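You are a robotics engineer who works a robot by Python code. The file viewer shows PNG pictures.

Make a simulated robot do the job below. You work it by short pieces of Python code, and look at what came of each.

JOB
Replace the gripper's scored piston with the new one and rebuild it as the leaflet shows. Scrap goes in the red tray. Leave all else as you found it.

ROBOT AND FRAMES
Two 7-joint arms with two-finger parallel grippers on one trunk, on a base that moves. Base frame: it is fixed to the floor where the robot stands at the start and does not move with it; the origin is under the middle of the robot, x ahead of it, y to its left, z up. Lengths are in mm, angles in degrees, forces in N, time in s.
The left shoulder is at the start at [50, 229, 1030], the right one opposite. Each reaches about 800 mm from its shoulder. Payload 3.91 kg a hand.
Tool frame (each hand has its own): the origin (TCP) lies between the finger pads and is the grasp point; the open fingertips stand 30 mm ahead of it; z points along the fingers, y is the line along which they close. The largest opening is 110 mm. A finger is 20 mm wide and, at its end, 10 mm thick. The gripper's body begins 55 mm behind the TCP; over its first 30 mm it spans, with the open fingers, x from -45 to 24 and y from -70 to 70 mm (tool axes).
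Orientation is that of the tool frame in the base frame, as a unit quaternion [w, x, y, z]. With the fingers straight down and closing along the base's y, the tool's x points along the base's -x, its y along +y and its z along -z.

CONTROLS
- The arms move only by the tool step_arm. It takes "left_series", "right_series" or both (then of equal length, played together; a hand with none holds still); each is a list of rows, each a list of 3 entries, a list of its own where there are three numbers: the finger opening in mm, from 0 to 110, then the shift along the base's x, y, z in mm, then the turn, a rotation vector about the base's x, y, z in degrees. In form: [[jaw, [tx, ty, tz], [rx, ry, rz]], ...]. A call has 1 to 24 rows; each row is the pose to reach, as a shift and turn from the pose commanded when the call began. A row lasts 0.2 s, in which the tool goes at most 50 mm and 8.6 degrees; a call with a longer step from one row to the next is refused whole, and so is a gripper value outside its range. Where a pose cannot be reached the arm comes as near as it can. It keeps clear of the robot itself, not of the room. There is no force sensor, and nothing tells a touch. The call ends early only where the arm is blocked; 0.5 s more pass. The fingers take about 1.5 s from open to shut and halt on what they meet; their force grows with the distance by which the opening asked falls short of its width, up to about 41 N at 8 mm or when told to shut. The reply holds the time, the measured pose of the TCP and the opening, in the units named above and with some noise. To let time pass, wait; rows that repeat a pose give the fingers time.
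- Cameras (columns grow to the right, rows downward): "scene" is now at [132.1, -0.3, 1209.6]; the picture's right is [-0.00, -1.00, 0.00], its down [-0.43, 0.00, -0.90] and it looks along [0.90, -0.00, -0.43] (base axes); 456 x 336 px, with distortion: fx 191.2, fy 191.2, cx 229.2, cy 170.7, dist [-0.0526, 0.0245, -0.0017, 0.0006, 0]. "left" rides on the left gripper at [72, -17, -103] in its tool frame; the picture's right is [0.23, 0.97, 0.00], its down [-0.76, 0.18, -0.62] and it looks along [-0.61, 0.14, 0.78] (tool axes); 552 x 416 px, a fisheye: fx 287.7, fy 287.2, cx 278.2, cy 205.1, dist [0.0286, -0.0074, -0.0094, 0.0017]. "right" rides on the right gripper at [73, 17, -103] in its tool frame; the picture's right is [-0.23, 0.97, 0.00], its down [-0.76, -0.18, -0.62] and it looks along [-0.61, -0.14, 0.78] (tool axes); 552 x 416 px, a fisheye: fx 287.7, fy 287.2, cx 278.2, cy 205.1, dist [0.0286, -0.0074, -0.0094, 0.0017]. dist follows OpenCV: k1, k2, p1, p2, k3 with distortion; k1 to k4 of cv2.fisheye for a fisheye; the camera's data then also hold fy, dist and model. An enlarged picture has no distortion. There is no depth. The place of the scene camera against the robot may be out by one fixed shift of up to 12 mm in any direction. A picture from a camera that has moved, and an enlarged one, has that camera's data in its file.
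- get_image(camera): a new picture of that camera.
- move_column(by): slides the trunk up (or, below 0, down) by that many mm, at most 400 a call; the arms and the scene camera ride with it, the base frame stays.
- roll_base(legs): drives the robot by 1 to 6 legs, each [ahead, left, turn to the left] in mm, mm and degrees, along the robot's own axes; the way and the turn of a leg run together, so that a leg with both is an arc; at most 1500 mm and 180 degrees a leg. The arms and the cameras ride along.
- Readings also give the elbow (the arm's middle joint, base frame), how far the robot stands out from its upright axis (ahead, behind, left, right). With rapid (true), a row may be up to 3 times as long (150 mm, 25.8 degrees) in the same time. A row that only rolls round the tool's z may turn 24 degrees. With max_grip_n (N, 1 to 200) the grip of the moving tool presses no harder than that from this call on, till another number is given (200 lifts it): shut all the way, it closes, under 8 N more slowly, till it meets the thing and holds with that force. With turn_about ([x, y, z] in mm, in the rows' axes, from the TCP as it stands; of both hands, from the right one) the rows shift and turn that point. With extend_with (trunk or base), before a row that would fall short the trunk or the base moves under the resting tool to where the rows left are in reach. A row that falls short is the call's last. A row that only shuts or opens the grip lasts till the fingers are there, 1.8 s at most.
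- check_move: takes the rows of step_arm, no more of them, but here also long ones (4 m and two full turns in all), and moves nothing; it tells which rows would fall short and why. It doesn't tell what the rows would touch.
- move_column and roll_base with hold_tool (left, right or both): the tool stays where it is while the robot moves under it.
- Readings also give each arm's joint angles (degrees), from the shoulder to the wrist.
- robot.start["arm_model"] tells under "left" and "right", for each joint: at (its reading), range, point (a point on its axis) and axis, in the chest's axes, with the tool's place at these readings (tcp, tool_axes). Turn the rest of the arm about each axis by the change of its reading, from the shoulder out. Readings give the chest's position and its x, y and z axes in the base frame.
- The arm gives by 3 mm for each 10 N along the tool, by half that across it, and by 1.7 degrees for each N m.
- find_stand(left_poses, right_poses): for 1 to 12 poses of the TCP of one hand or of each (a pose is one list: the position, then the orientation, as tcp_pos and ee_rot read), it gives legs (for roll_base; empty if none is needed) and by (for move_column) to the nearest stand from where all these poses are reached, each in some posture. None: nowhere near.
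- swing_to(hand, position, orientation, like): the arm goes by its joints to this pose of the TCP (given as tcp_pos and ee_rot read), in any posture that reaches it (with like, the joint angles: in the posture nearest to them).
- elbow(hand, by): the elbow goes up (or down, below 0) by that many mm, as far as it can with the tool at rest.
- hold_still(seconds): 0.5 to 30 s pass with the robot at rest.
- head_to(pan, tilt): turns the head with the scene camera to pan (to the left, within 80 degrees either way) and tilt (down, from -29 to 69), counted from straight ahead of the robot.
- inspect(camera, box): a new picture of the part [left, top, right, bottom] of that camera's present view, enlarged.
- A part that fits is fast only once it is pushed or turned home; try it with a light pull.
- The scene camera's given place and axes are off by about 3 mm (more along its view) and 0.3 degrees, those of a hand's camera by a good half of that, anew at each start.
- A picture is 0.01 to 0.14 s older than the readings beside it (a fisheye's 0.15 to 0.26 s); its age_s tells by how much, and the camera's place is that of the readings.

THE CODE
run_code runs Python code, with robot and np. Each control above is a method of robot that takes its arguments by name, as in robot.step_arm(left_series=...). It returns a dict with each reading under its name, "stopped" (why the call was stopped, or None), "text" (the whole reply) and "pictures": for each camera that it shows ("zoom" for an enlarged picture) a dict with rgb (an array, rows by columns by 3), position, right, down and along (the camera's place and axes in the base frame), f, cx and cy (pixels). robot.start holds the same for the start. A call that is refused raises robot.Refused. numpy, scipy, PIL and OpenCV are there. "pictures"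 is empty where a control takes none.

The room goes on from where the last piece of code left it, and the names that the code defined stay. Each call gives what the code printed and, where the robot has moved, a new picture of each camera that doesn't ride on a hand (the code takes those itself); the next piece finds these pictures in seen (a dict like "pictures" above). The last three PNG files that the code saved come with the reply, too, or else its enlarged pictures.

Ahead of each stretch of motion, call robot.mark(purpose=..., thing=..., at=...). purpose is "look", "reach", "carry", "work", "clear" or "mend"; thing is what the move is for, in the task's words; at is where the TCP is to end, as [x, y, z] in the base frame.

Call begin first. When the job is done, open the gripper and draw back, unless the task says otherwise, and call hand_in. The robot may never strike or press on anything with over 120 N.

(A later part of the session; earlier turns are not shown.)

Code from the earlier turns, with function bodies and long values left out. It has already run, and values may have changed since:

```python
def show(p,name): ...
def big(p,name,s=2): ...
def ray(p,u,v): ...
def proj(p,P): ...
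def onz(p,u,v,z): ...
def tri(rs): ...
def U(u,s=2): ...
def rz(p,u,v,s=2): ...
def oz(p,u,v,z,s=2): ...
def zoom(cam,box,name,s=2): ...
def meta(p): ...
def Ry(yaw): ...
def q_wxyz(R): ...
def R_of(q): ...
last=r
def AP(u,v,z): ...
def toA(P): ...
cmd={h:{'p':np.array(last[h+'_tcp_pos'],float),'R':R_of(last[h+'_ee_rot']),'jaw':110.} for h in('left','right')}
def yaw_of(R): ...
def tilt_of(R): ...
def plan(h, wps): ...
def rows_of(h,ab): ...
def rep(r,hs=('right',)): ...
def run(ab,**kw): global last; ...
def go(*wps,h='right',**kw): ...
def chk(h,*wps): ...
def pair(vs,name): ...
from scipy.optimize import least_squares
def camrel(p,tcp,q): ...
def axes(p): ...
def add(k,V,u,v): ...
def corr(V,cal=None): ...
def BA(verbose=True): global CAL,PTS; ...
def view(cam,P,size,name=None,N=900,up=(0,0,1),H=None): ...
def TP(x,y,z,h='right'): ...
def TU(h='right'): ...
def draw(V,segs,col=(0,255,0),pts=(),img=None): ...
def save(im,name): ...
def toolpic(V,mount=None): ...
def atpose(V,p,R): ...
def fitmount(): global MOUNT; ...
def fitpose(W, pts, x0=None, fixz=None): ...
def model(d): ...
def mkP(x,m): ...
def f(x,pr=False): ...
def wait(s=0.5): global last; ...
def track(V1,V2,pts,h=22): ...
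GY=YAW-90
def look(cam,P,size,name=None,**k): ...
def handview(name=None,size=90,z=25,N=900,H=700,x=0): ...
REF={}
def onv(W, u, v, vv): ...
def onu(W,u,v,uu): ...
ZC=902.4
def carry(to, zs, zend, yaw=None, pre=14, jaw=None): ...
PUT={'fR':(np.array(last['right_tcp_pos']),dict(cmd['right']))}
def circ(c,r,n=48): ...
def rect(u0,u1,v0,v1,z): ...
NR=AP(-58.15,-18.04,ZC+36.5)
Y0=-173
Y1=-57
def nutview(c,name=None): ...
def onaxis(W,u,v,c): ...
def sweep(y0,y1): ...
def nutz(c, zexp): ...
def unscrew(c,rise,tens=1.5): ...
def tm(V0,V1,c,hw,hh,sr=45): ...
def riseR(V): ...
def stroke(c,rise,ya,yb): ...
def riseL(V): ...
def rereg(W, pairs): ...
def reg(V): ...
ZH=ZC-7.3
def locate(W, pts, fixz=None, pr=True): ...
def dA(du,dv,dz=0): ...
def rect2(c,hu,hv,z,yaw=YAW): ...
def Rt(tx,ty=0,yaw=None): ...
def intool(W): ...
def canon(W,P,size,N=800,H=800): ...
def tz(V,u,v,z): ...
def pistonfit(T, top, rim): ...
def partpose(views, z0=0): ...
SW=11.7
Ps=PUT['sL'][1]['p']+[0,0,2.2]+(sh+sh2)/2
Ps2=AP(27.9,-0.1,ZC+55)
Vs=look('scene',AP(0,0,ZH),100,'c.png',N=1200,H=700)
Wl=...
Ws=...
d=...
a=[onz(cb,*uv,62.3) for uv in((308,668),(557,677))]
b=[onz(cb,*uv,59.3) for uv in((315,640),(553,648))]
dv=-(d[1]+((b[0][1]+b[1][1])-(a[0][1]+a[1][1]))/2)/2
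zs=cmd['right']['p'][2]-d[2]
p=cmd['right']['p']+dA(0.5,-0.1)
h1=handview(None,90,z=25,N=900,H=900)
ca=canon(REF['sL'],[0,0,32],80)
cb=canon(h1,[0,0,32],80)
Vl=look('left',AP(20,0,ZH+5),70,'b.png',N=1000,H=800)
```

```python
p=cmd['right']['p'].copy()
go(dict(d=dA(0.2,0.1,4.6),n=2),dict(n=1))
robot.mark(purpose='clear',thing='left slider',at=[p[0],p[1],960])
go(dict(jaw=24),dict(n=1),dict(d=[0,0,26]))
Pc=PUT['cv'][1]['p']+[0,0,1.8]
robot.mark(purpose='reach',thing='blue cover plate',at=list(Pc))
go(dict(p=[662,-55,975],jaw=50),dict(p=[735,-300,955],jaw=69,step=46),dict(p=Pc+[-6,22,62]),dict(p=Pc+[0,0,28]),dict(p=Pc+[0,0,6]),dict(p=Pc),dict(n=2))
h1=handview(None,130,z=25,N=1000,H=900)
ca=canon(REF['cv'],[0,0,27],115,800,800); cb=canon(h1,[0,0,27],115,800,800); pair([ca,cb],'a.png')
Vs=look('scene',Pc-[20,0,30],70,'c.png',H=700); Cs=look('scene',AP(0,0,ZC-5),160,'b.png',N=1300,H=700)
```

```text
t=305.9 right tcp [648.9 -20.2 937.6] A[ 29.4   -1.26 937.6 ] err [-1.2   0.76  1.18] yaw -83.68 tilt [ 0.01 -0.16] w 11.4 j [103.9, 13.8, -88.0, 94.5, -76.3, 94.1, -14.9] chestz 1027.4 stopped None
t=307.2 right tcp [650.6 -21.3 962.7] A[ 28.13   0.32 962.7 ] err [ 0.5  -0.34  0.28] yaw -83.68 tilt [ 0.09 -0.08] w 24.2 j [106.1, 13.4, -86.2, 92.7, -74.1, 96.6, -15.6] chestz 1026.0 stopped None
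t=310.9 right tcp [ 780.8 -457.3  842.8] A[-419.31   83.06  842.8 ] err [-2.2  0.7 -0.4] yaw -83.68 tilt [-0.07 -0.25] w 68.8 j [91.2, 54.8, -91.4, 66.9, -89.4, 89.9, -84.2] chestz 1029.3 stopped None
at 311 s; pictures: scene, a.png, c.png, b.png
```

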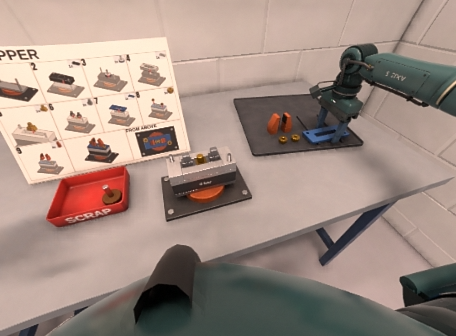

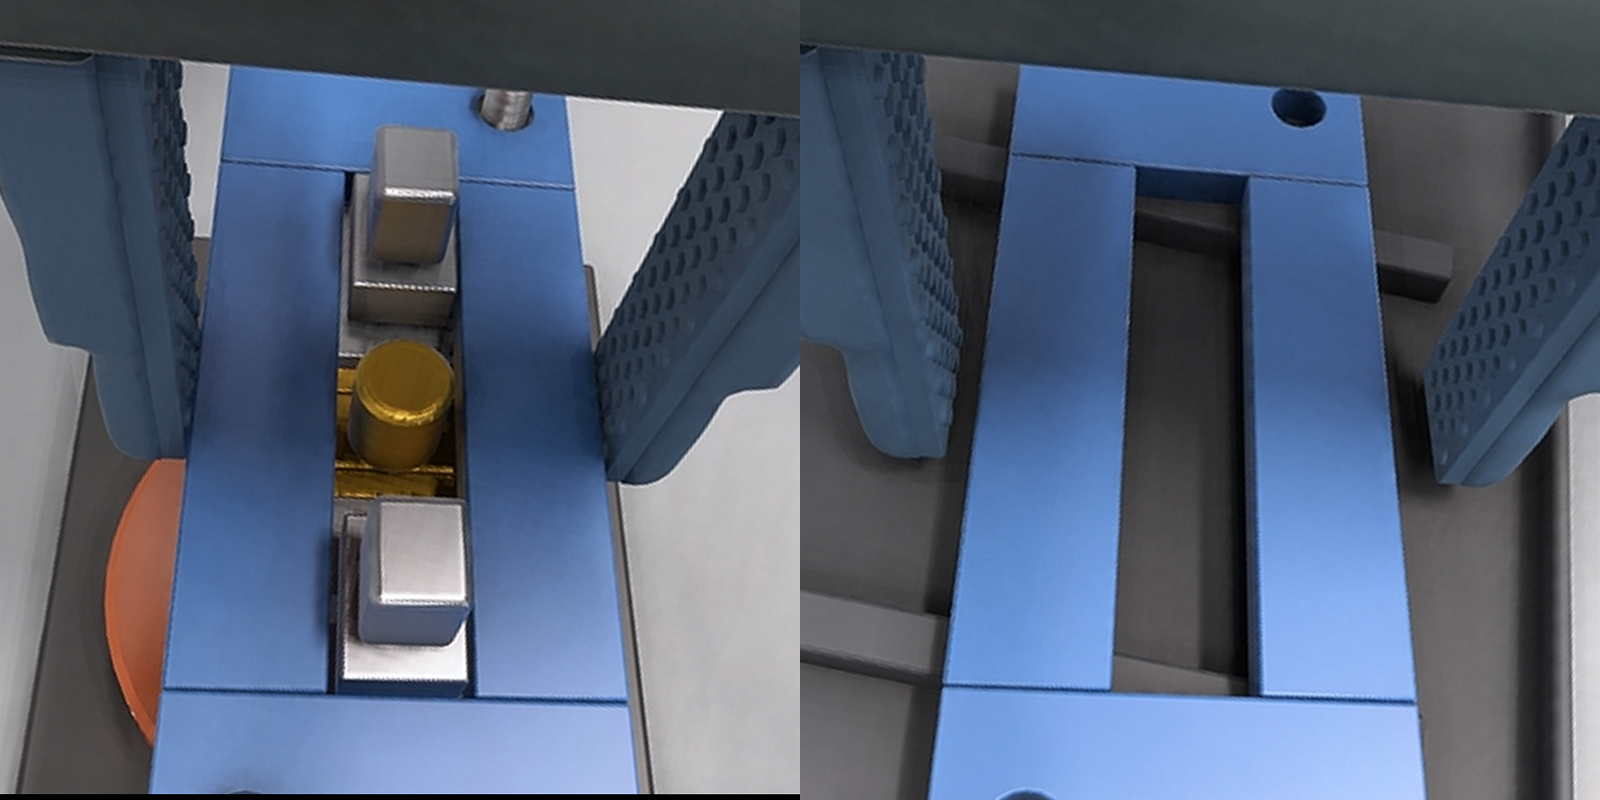

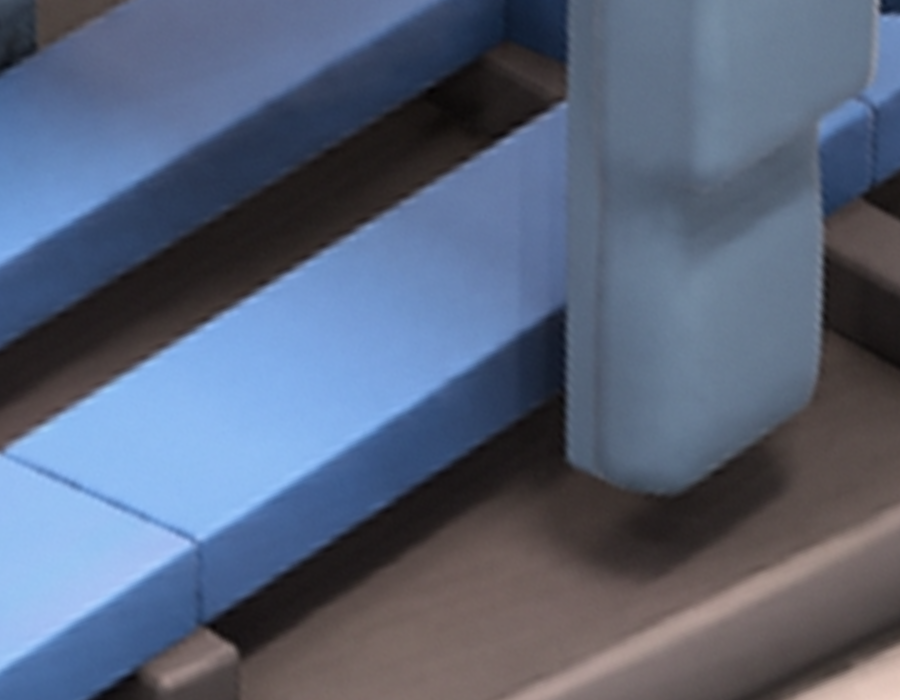

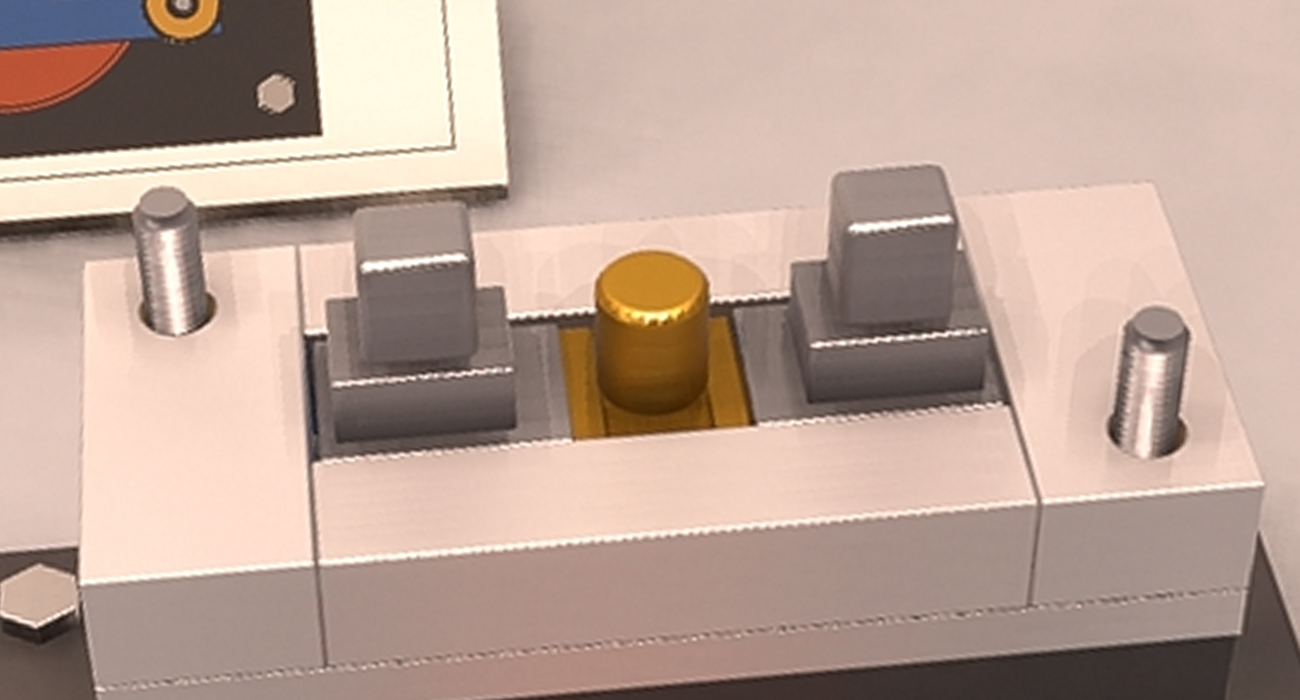

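```python
def toolfit(V,pts,x0=(0,0,25,0)):
    # part frame (u,v,h) -> tool frame x=u,y=v,z=-h
    def f(x):
        a=np.radians(x[3]);r=[]
        for m,uv in pts:
            X=np.array([x[0]+m[0]*np.cos(a)-m[1]*np.sin(a),x[1]+m[1]*np.cos(a)+m[0]*np.sin(a),x[2]-m[2]])
            r+=list((proj(V,X)[0]-uv)*np.linalg.norm(X-V['position'])/V['f'])
        return np.array(r)
    s=least_squares(f,x0); print('in tool',s.x,np.round(s.fun,1)); return s.x
m=[(-41.8,28.8,0),(-41.8,-28.8,0),(41.8,28.8,0),(41.8,-28.8,0),(-58.15,-18.04,0)]
a=toolfit(ca,list(zip(m,[(221,159),(575,189),(162,688),(628,702),(505,111)])))
b=toolfit(cb,list(zip(m,[(210,153),(568,186),(143,686),(616,702),(499,108)])))
print(b-a)
```

```text
in tool [ 0.57 -0.06 25.93  0.07] [ 0.1 -0.  -0.2  0.   0.1  0.  -0.1  0.1  0.1 -0.2]
in tool [ 0.85  1.74 24.76  0.43] [ 0.2  0.1 -0.2 -0.   0.2  0.  -0.2  0.3 -0.1 -0.3]
[ 0.28  1.81 -1.17  0.37]
at 311 s; pictures: none, as the robot has not moved
```

```python
go(dict(d=dA(0.6,1.8,1.0),jaw=64),dict(jaw=0),dict(n=2))
Pc2=AP(0.0,0.1,ZC+44.5)
robot.mark(purpose='carry',thing='cover plate onto the studs',at=list(AP(0,0.1,ZC+25.5)))
go(dict(d=[0,0,14],step=5))
assert last['right_width']>55
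h1=handview(None,130,z=25,N=1000,H=900); cb=canon(h1,[0,0,27],115,800,800); pair([ca,cb],'a.png')
```

```text
t=312.0 right tcp [ 784.9 -458.1  844.2] A[-420.55   87.05  844.2 ] err [ 0.17 -0.89  0.  ] yaw -83.68 tilt [-0.07 -0.25] w 56.9 j [91.3, 54.2, -91.3, 66.0, -89.4, 90.1, -84.4] chestz 1029.3 stopped None
t=313.0 right tcp [ 784.3 -458.   859. ] A[-420.38   86.46  859.  ] err [-0.43 -0.79  0.8 ] yaw -83.68 tilt [-0.15 -0.17] w 56.9 j [92.7, 54.1, -90.9, 65.9, -89.3, 91.9, -84.6] chestz 1029.3 stopped None
at 313 s; pictures: scene, a.png
```

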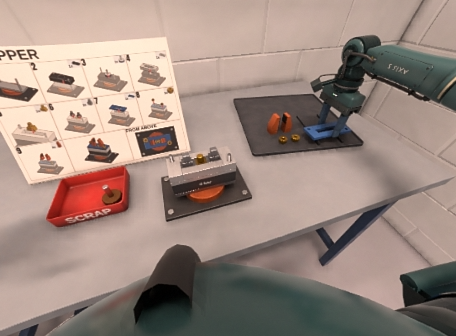

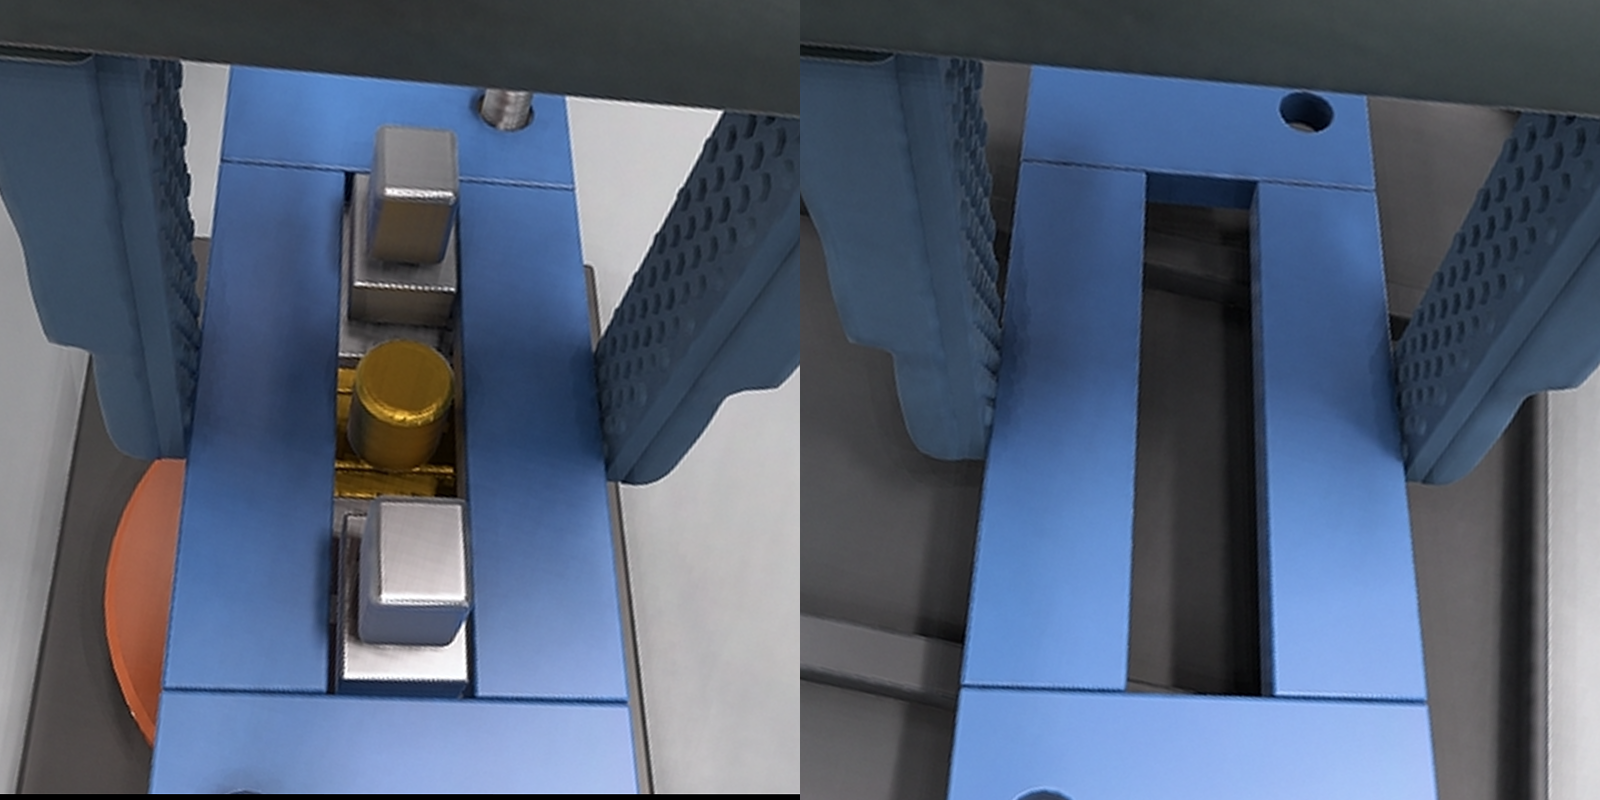

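```python
Pc2=AP(-0.2,0.2,ZC+45)
go(dict(p=Pc+[-2,8,62],step=25),dict(p=[735,-300,965],step=36),dict(p=[662,-80,985],yaw=GY+0.15,step=38),dict(p=Pc2+[0,-2,26]),dict(p=Pc2+[0,0,14]),dict(p=Pc2+[0,0,4],step=6),dict(p=Pc2),dict(n=2))
h1=handview('a.png',150,z=25,x=15,N=1000,H=1100)
Vl=look('left',AP(0,0,ZC+3),125,'b.png',N=1200,H=900); Vs=look('scene',AP(0,0,ZC),170,'c.png',N=1400,H=800)
```

```text
t=317.3 right tcp [652.8 -49.4 948.4] A[ -0.05  -0.51 948.4 ] err [-0.72  0.08  1.  ] yaw -83.68 tilt [ 0.01 -0.16] w 56.9 j [104.3, 18.6, -87.6, 97.1, -75.7, 95.3, -16.9] chestz 1031.3 stopped None
at 317 s; pictures: scene, a.png, b.png, c.png
```

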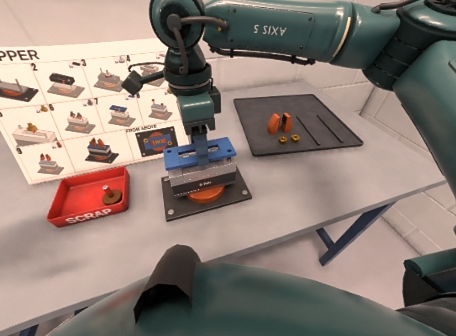

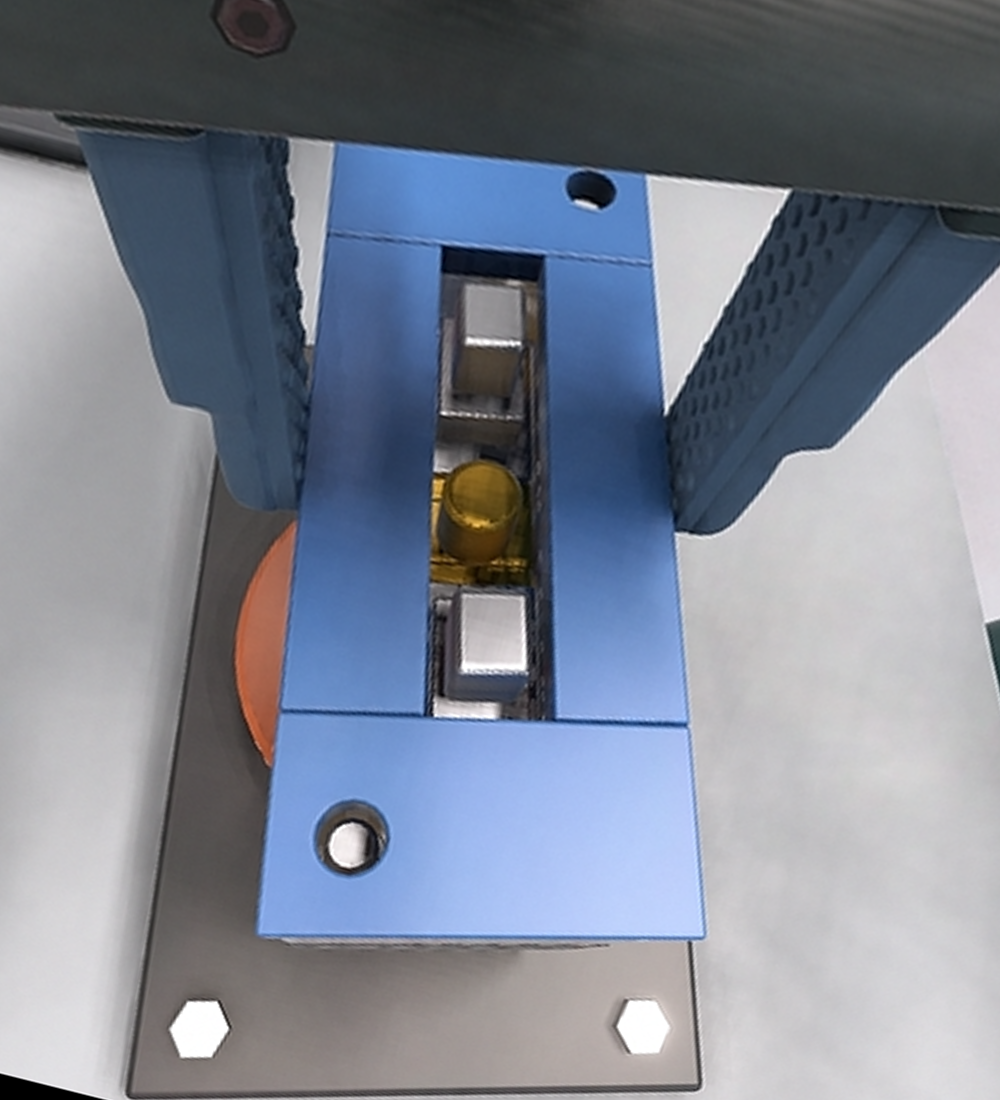

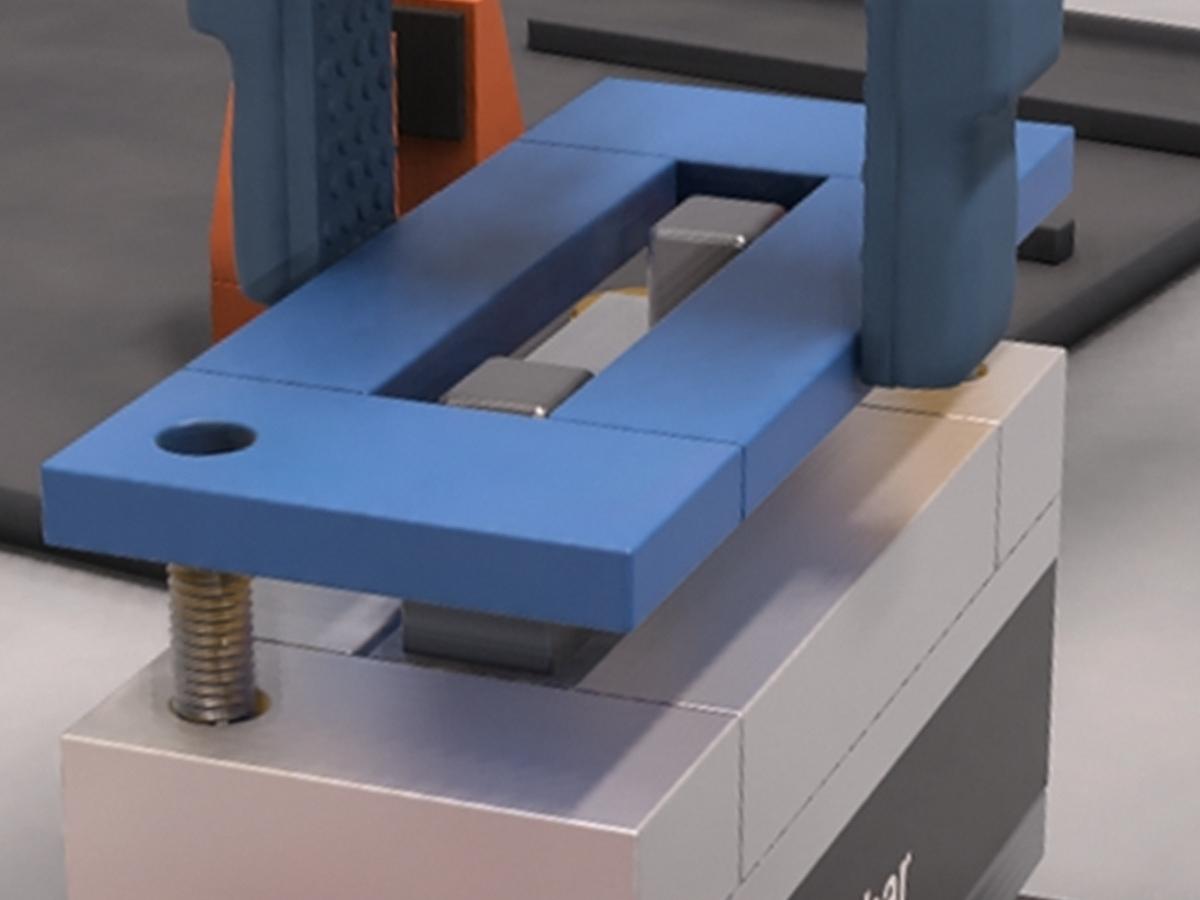

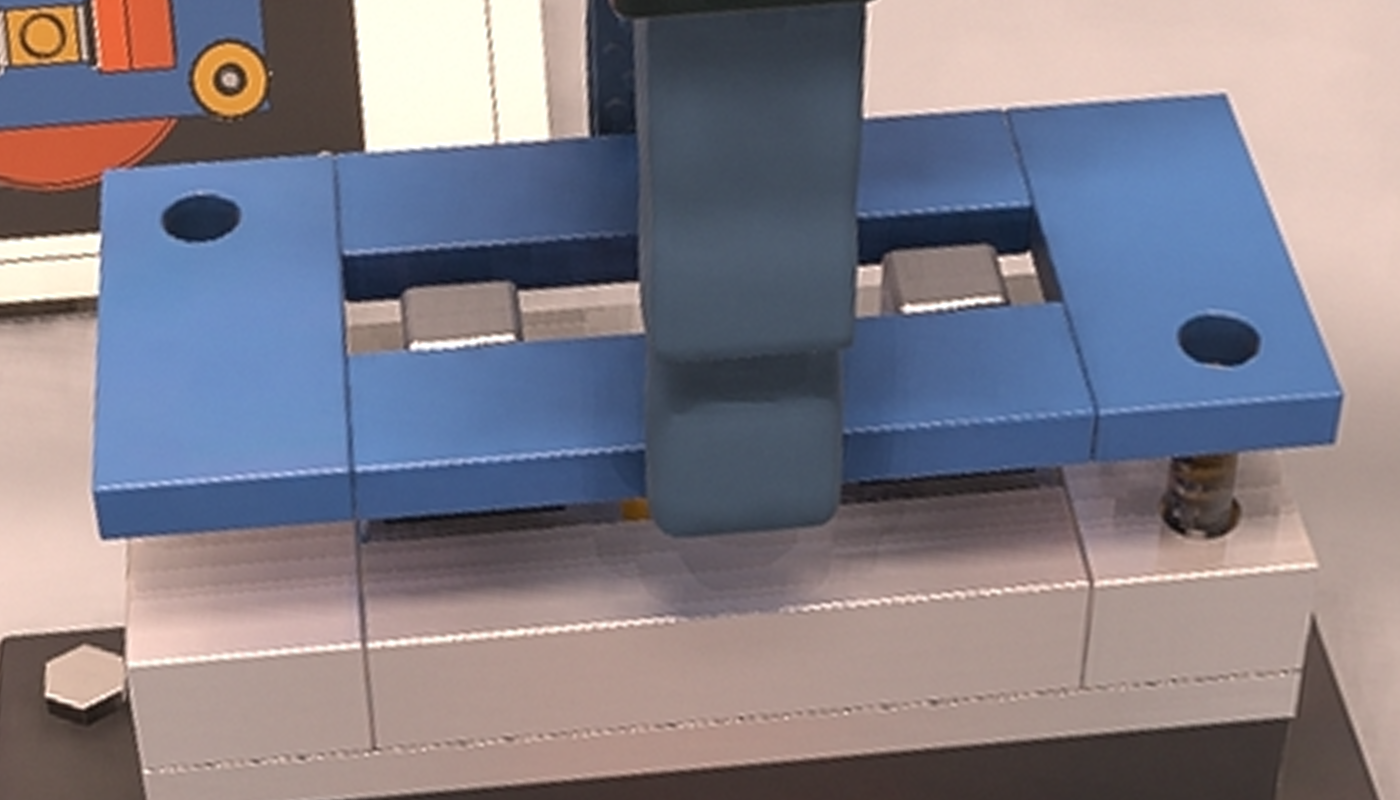

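```python
Wl=rereg(Vl,[(AP(70,-28.8,ZH),(637,832)),(AP(70,28.8,ZH),(62,737)),(AP(-70,-28.8,ZH),(1065,348)),(AP(41.8,-28.8,ZH),(740,714)),(AP(-41.8,-28.8,ZH),(998,423))])
Ws=rereg(Vs,[(AP(70,-28.8,ZH),(128,667)),(AP(-70,-28.8,ZH),(1318,565)),(AP(41.8,-28.8,ZH),(365,646)),(AP(-41.8,-28.8,ZH),(1090,584))])
d=partpose([(Wl,[((70,-28.8,0),(632,554)),((70,28.8,0),(41,468)),((-70,-28.8,0),(1074,127)),((-70,28.8,0),(607,77)),((41.8,-28.8,0),(742,445))]),(Ws,[((70,-28.8,0),(92,494)),((-70,-28.8,0),(1342,392)),((70,28.8,0),(105,173)),((-70,28.8,0),(1226,93)),((41.8,-28.8,0),(351,471)),((-41.8,-28.8,0),(1097,411))])],20)
partpose([(Wl,[((70,-28.8,-7.3),(637,832)),((70,28.8,-7.3),(62,737)),((-70,-28.8,-7.3),(1065,348))]),(Ws,[((70,-28.8,-7.3),(128,667)),((-70,-28.8,-7.3),(1318,565))])])
Hh=look('right',AP(58.15,18.04,ZC+14),22,'a.png',N=600,H=600,up=tuple(AP(-1,0,0)-AP(0,0,0)))
```

```text
du,dv,dz,dyaw [ 0.51  0.18 19.69 -0.02] res [ 0.  -0.   0.  -0.2 -0.2 -0.1 -0.3 -0.2  0.1  0.1  0.1 -0.3  0.2  0.4
 -0.3 -0.2 -0.   0.2  0.   0.1  0.1  0.4]
du,dv,dz,dyaw [-0.05  0.03 -0.07  0.2 ] res [ 0.1  0.2 -0.1 -0.1 -0.1 -0.1 -0.1 -0.1  0.2  0.1]
at 317 s; pictures: a.png
```

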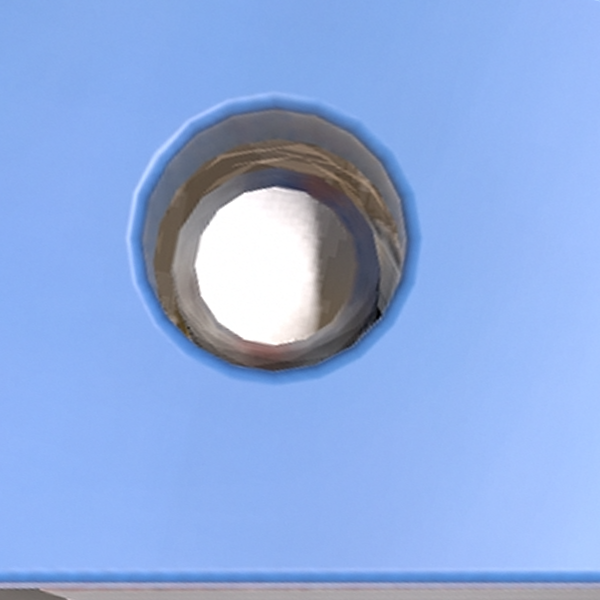

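```python
robot.mark(purpose='work',thing='seat the cover plate',at=list(cmd['right']['p']+[0,0,-19.7]))
zs=cmd['right']['p'][2]-19.7
go(dict(d=[0,0,-8],step=2),dict(d=[0,0,-4],step=2))
assert last['right_tcp_pos'][2]-cmd['right']['p'][2]<3.2
p=cmd['right']['p']; go(dict(p=[p[0],p[1],zs-3.5],step=2.3),dict(n=2))
Vl=look('left',AP(0,0,ZC),120,'b.png',N=1100,H=700); h1=handview(None,130,z=25,N=1000,H=900); cb=canon(h1,[0,0,27],115,800,800); pair([ca,cb],'a.png')
```

```text
t=318.9 right tcp [653.1 -49.5 935.6] A[ -0.18  -0.22 935.6 ] err [-0.42 -0.02  0.2 ] yaw -83.68 tilt [ 0.01 -0.16] w 56.9 j [103.2, 18.7, -88.4, 97.7, -76.8, 94.3, -16.6] chestz 1031.3 stopped None
t=320.3 right tcp [652.5 -48.4 928.3] A[  0.98  -0.7  928.3 ] err [-1.02  1.08  4.1 ] yaw -83.68 tilt [ 0.01 -0.16] w 56.9 j [102.5, 18.7, -88.8, 98.2, -77.6, 93.6, -16.3] chestz 1031.3 stopped None
at 320 s; pictures: scene, b.png, a.png
```

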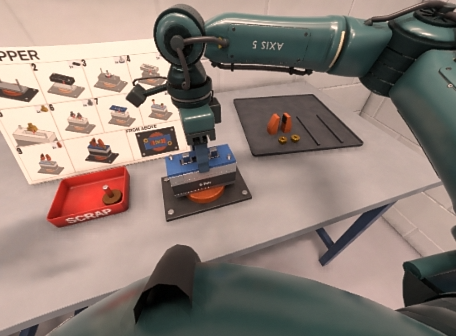

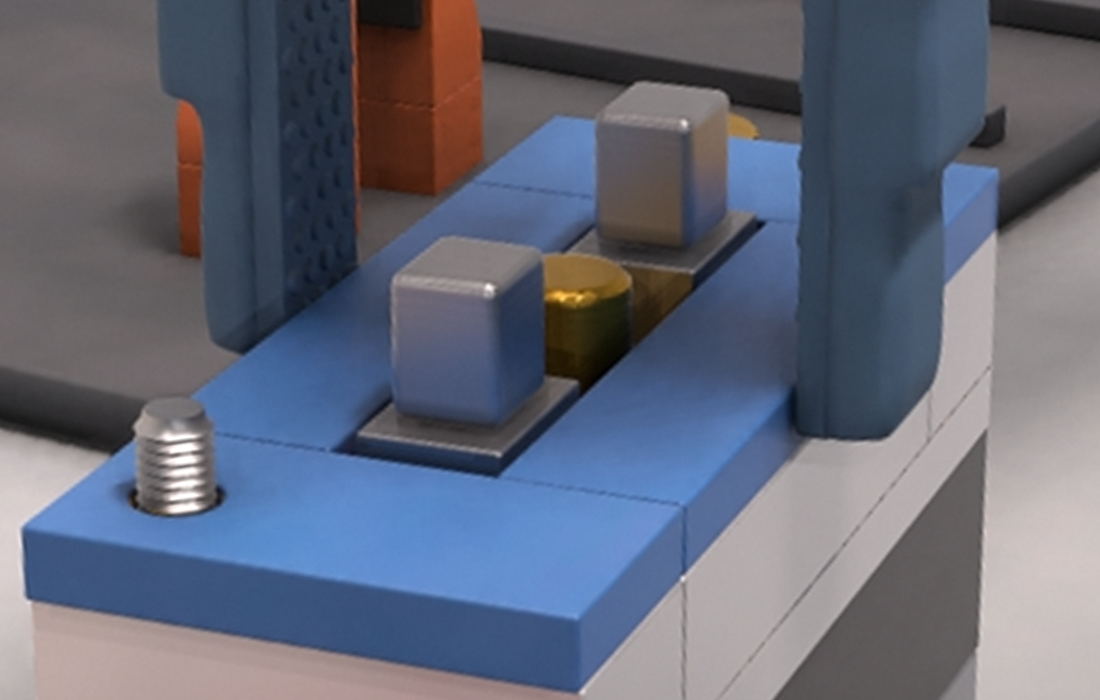

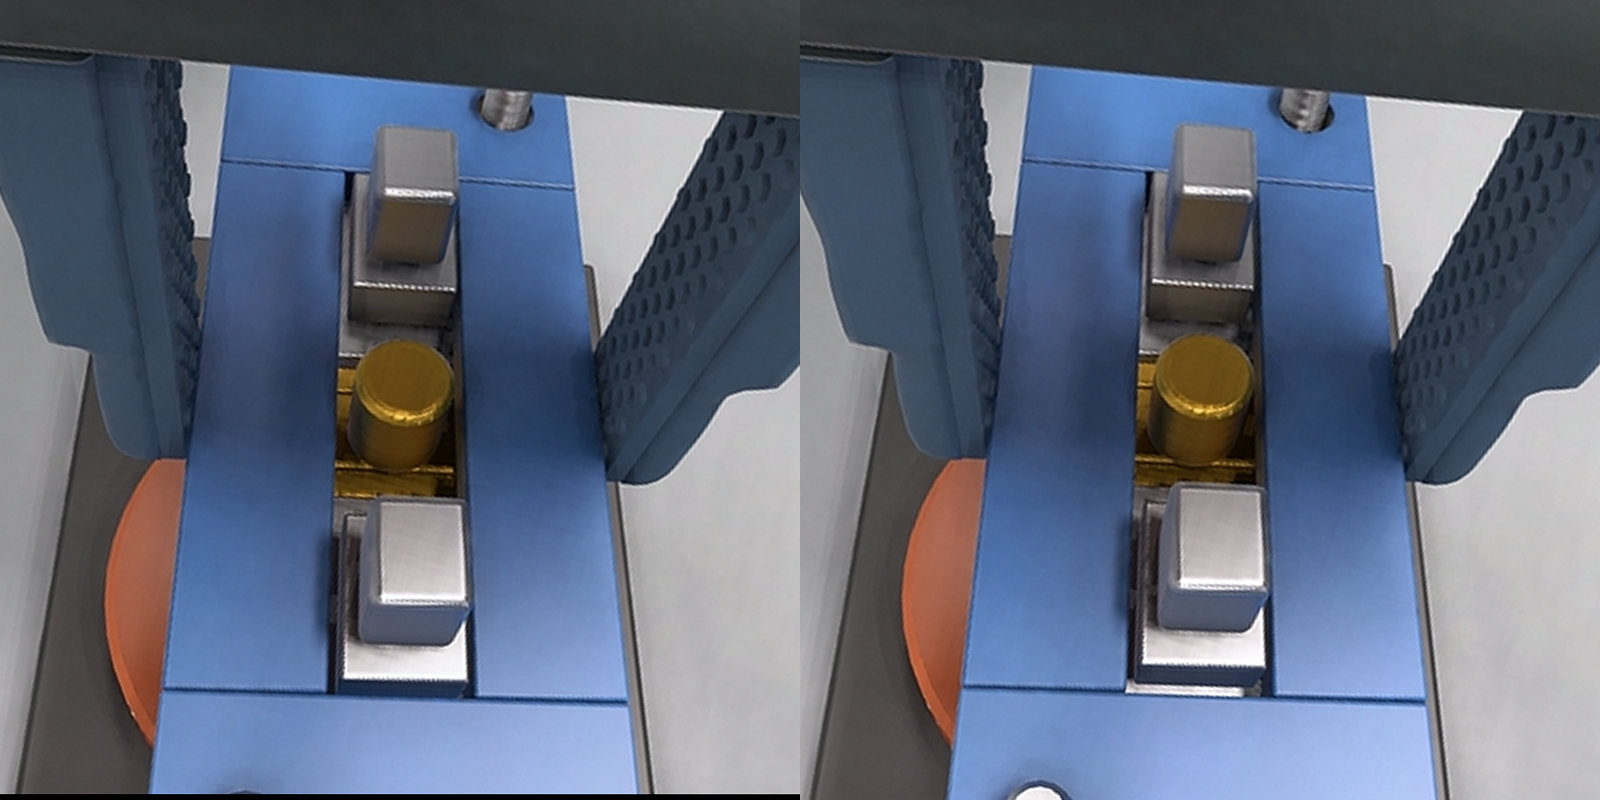

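```python
p=cmd['right']['p'].copy()
go(dict(d=dA(-0.4,-0.1,3.3),n=2),dict(n=1))
robot.mark(purpose='clear',thing='cover plate',at=[p[0],p[1],960])
go(dict(jaw=69),dict(n=1),dict(d=[0,0,32]))
Pn=PUT['nR'][1]['p']+[0.8,-0.3,1.3]
robot.mark(purpose='reach',thing='knurled nut for the right stud',at=list(Pn))
go(dict(p=[668,-80,972],jaw=50),dict(p=[755,-280,940],jaw=36,yaw=GY),dict(p=Pn+[-3,8,55]),dict(p=Pn+[0,0,26]),dict(p=Pn+[0,0,6]),dict(p=Pn),dict(n=2))
h1=handview(None,80,z=22)
ca=canon(REF['nR'],[0,0,24],60,800,650); cb=canon(h1,[0,0,24],60,800,650)
segs=[circ([0,-0.3,19],4.6),circ([0,-0.3,19.5],12.8)]; save(np.hstack([draw(ca,segs),draw(cb,segs)]),'a.png')
Ns2=look('scene',AP(0,0,ZC+5),160,'b.png',N=1300,H=700)
```

```text
t=321.1 right tcp [652.4 -50.4 929.8] A[ -1.    -1.01 929.8 ] err [-1.06 -0.51  2.3 ] yaw -83.68 tilt [ 0.01 -0.16] w 56.9 j [102.5, 18.9, -88.8, 98.4, -77.6, 93.6, -16.3] chestz 1031.1 stopped None
t=322.4 right tcp [653.8 -49.  960.4] A[  0.24   0.53 960.4 ] err [0.34 0.89 0.9 ] yaw -83.68 tilt [ 0.01 -0.16] w 69.2 j [105.2, 18.3, -86.5, 96.2, -74.7, 96.6, -17.1] chestz 1031.2 stopped None
t=325.2 right tcp [ 783.7 -351.1  838.7] A[-314.03   97.32  838.7 ] err [-0.1  -0.8  -0.73] yaw -83.68 tilt [ 0.01 -0.16] w 36.3 j [91.7, 48.0, -93.2, 76.7, -88.6, 88.5, -67.7] chestz 1032.3 stopped None
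at 325 s; pictures: scene, a.png, b.png
```

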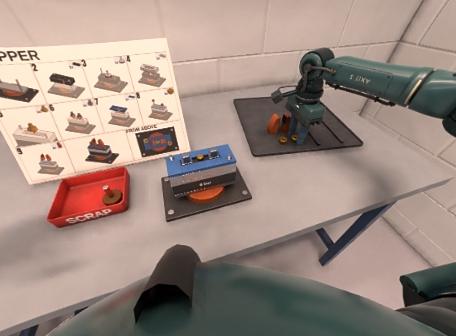

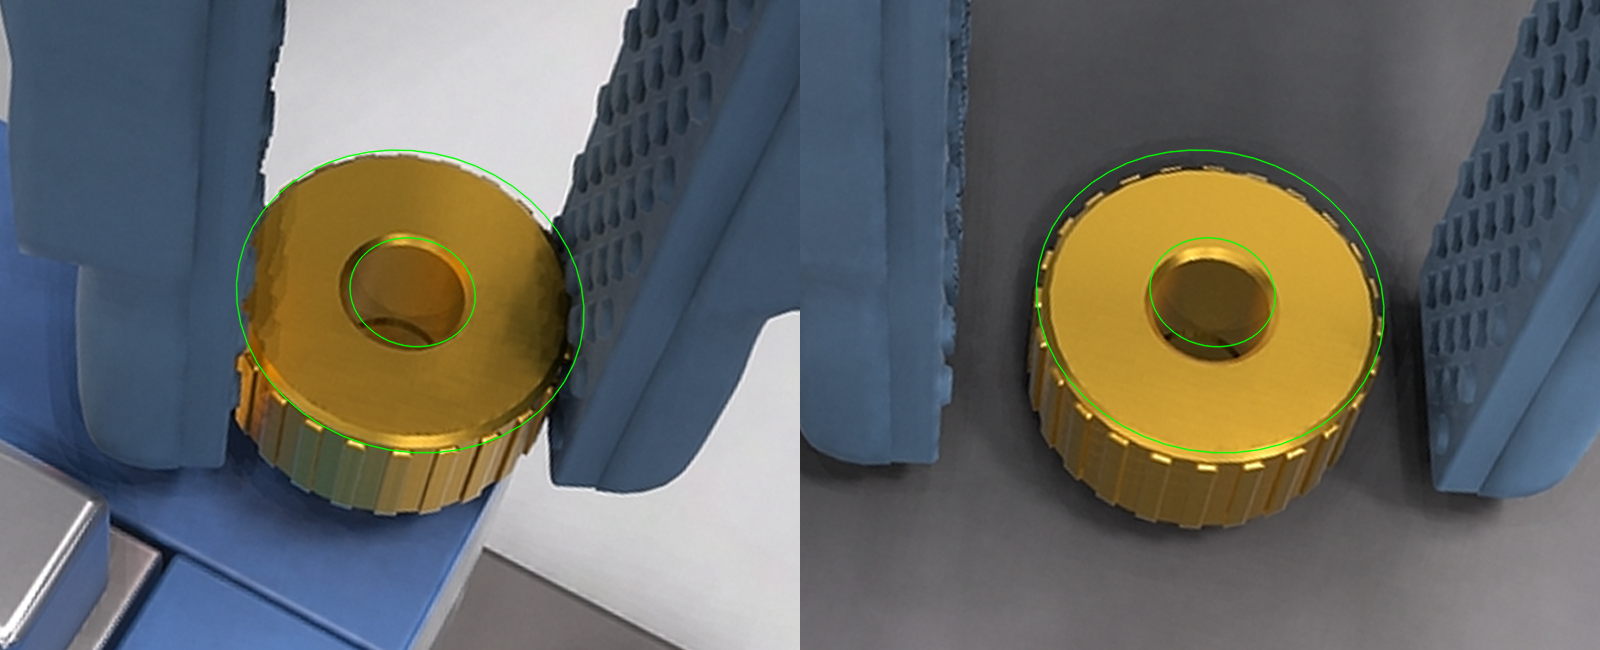

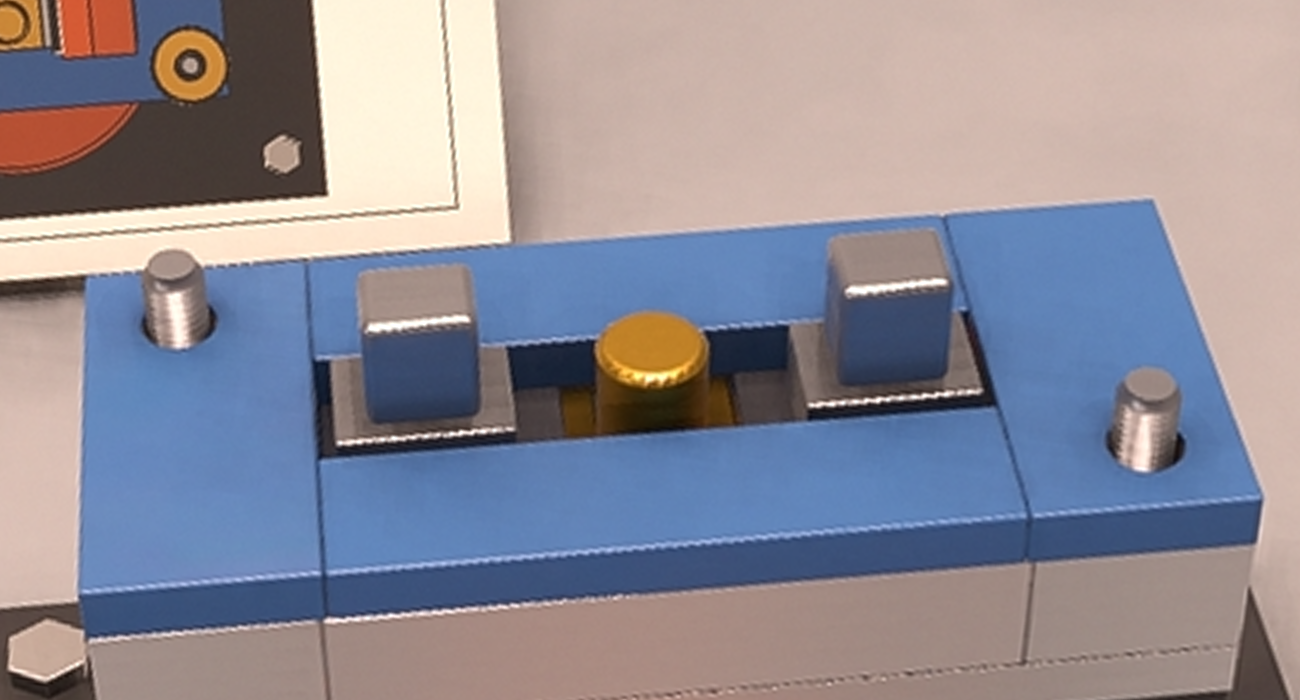

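```python
go(dict(d=dA(0.9,-0.1),jaw=31),dict(jaw=0),dict(n=2),max_grip_n=38)
Nh=np.array([NR[0]+0.3,NR[1]+0.2,ZC+48])
robot.mark(purpose='carry',thing='knurled nut onto the right stud',at=list(Nh-[0,0,6.5]))
go(dict(d=[0,0,14],step=5))
assert last['right_width']>21
go(dict(p=Pn+[-3,4,55],step=25),dict(p=[735,-275,950],yaw=-74,step=36),dict(p=Nh+[10,-18,28],yaw=Y1,step=38),dict(p=Nh+[0,0,12]),dict(p=Nh+[0,0,3]),dict(p=Nh),dict(n=2))
h1=handview(None,80,z=22); cb=canon(h1,[0,0,24],60,800,650); save(np.hstack([draw(ca,segs),draw(cb,segs)]),'a.png')
Vl=look('left',[NR[0],NR[1],ZC+14],45,None,N=700,H=700); Vs=look('scene',[NR[0],NR[1],ZC+14],50,None,N=700,H=700); pair([Vl,Vs],'b.png')
```

```text
t=326.6 right tcp [ 784.9 -350.2  840.5] A[-313.27   98.61  840.5 ] err [ 1.3  -0.78  1.07] yaw -83.68 tilt [ 0.01 -0.16] w 23.1 j [91.7, 47.9, -93.2, 76.7, -88.6, 88.5, -67.6] chestz 1032.3 stopped None
t=327.6 right tcp [ 783.3 -350.   854.1] A[-312.9    97.04  854.1 ] err [-0.3  -0.58  0.67] yaw -83.68 tilt [ 0.01 -0.16] w 23.1 j [93.0, 48.0, -92.6, 76.9, -88.1, 90.2, -67.5] chestz 1032.3 stopped None
t=330.7 right tcp [ 641.3 -107.9  950.6] A[-56.98 -18.21 950.6 ] err [-0.59  0.95  0.2 ] yaw -57.49 tilt [-0.37 -0.19] w 23.1 j [103.8, 29.6, -86.0, 106.0, -75.2, 97.1, -45.0] chestz 1032.2 stopped None
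at 331 s; pictures: scene, a.png, b.png
```

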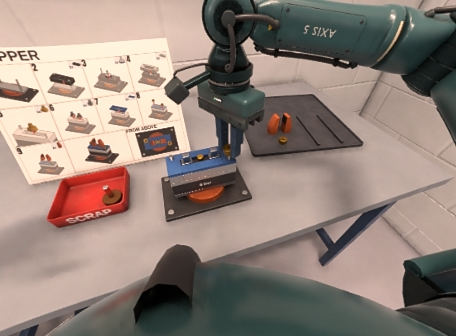

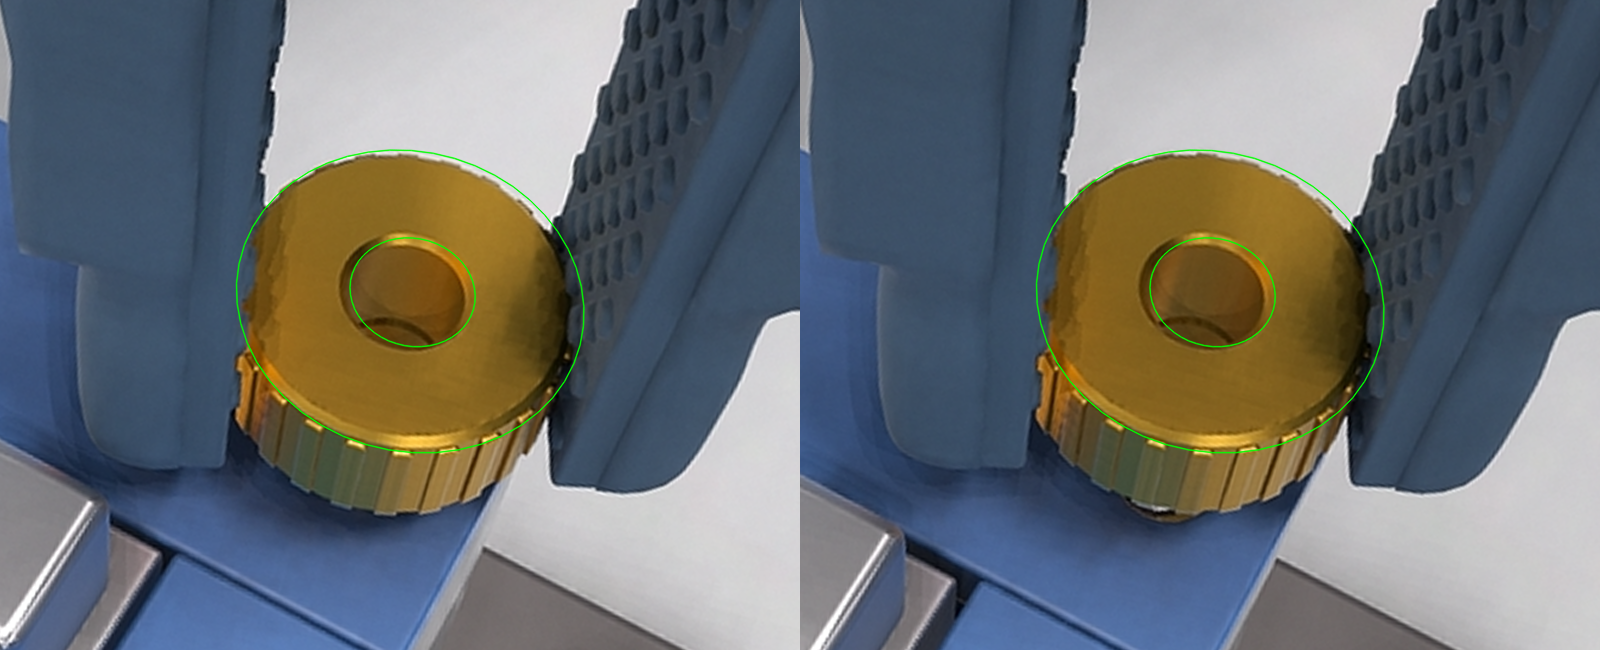

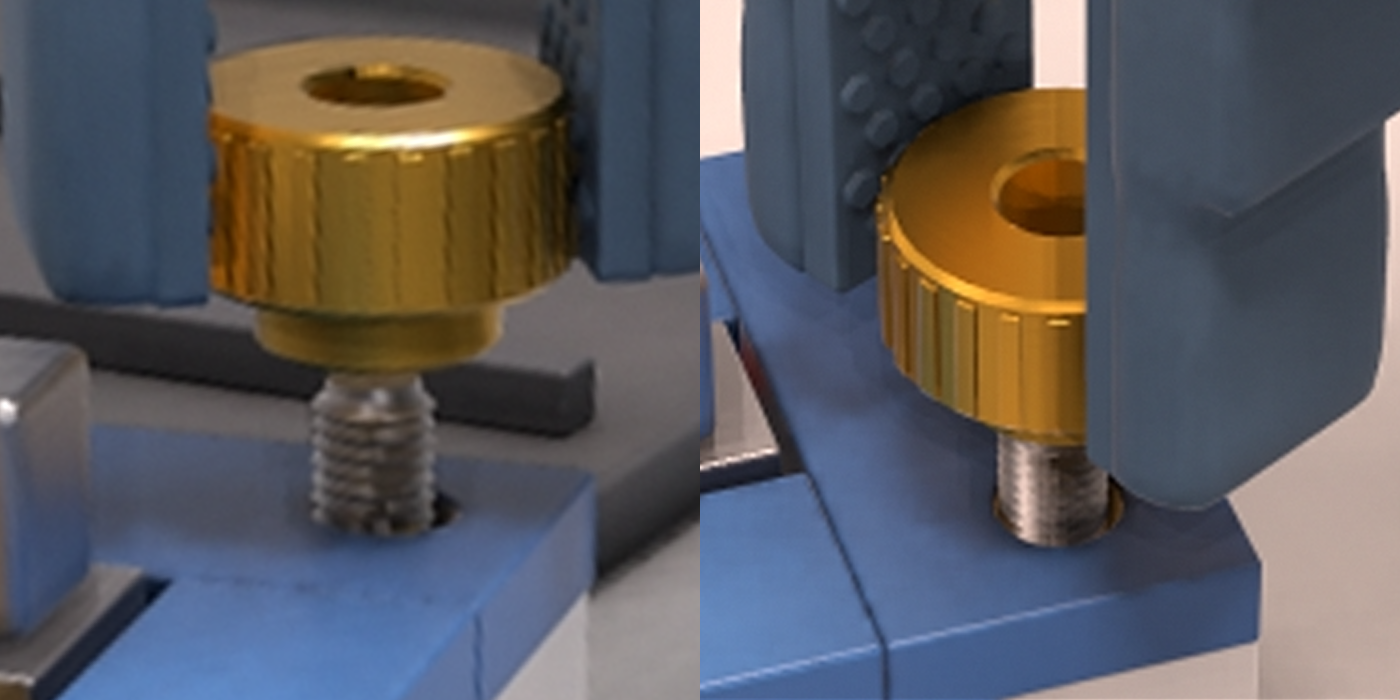

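```python
NRc=Nh+dA(0.4,0.25); NRc[2]=ZC+36.5
robot.mark(purpose='work',thing='screw the nut onto the right stud',at=list(NRc))
go(dict(p=NRc+[0,0,10.5],n=1),dict(p=NRc+[0,0,3.3],step=1.8),dict(n=2))
V0=nutz(NR,0); print('rise',riseR(V0)[0]+0.35,riseR(V0)[1:])
go(*sweep(Y1,Y0),dict(n=1))
Vs=look('scene',[NR[0],NR[1],ZC+14],60,None,N=600,H=600); pair([V0,Vs],'b.png')
```

```text
t=332.4 right tcp [ 641.3 -108.2  944.4] A[-57.28 -18.24 944.4 ] err [-0.8   0.22  2.2 ] yaw -57.49 tilt [-0.21 -0.15] w 23.1 j [103.2, 29.6, -86.4, 106.3, -76.0, 96.6, -44.9] chestz 1032.2 stopped None
rise 5.1066833 (0.9107580184936523, 0.9761123061180115)
t=334.1 right tcp [ 641.7 -108.5  944. ] A[-57.62 -17.88 944.  ] err [-0.4  -0.08  1.8 ] yaw -172.78 tilt [-0.13  0.22] w 23.1 j [111.5, 29.6, -95.7, 106.1, -70.6, 89.6, 68.3] chestz 1028.5 stopped None
at 334 s; pictures: scene, b.png
```

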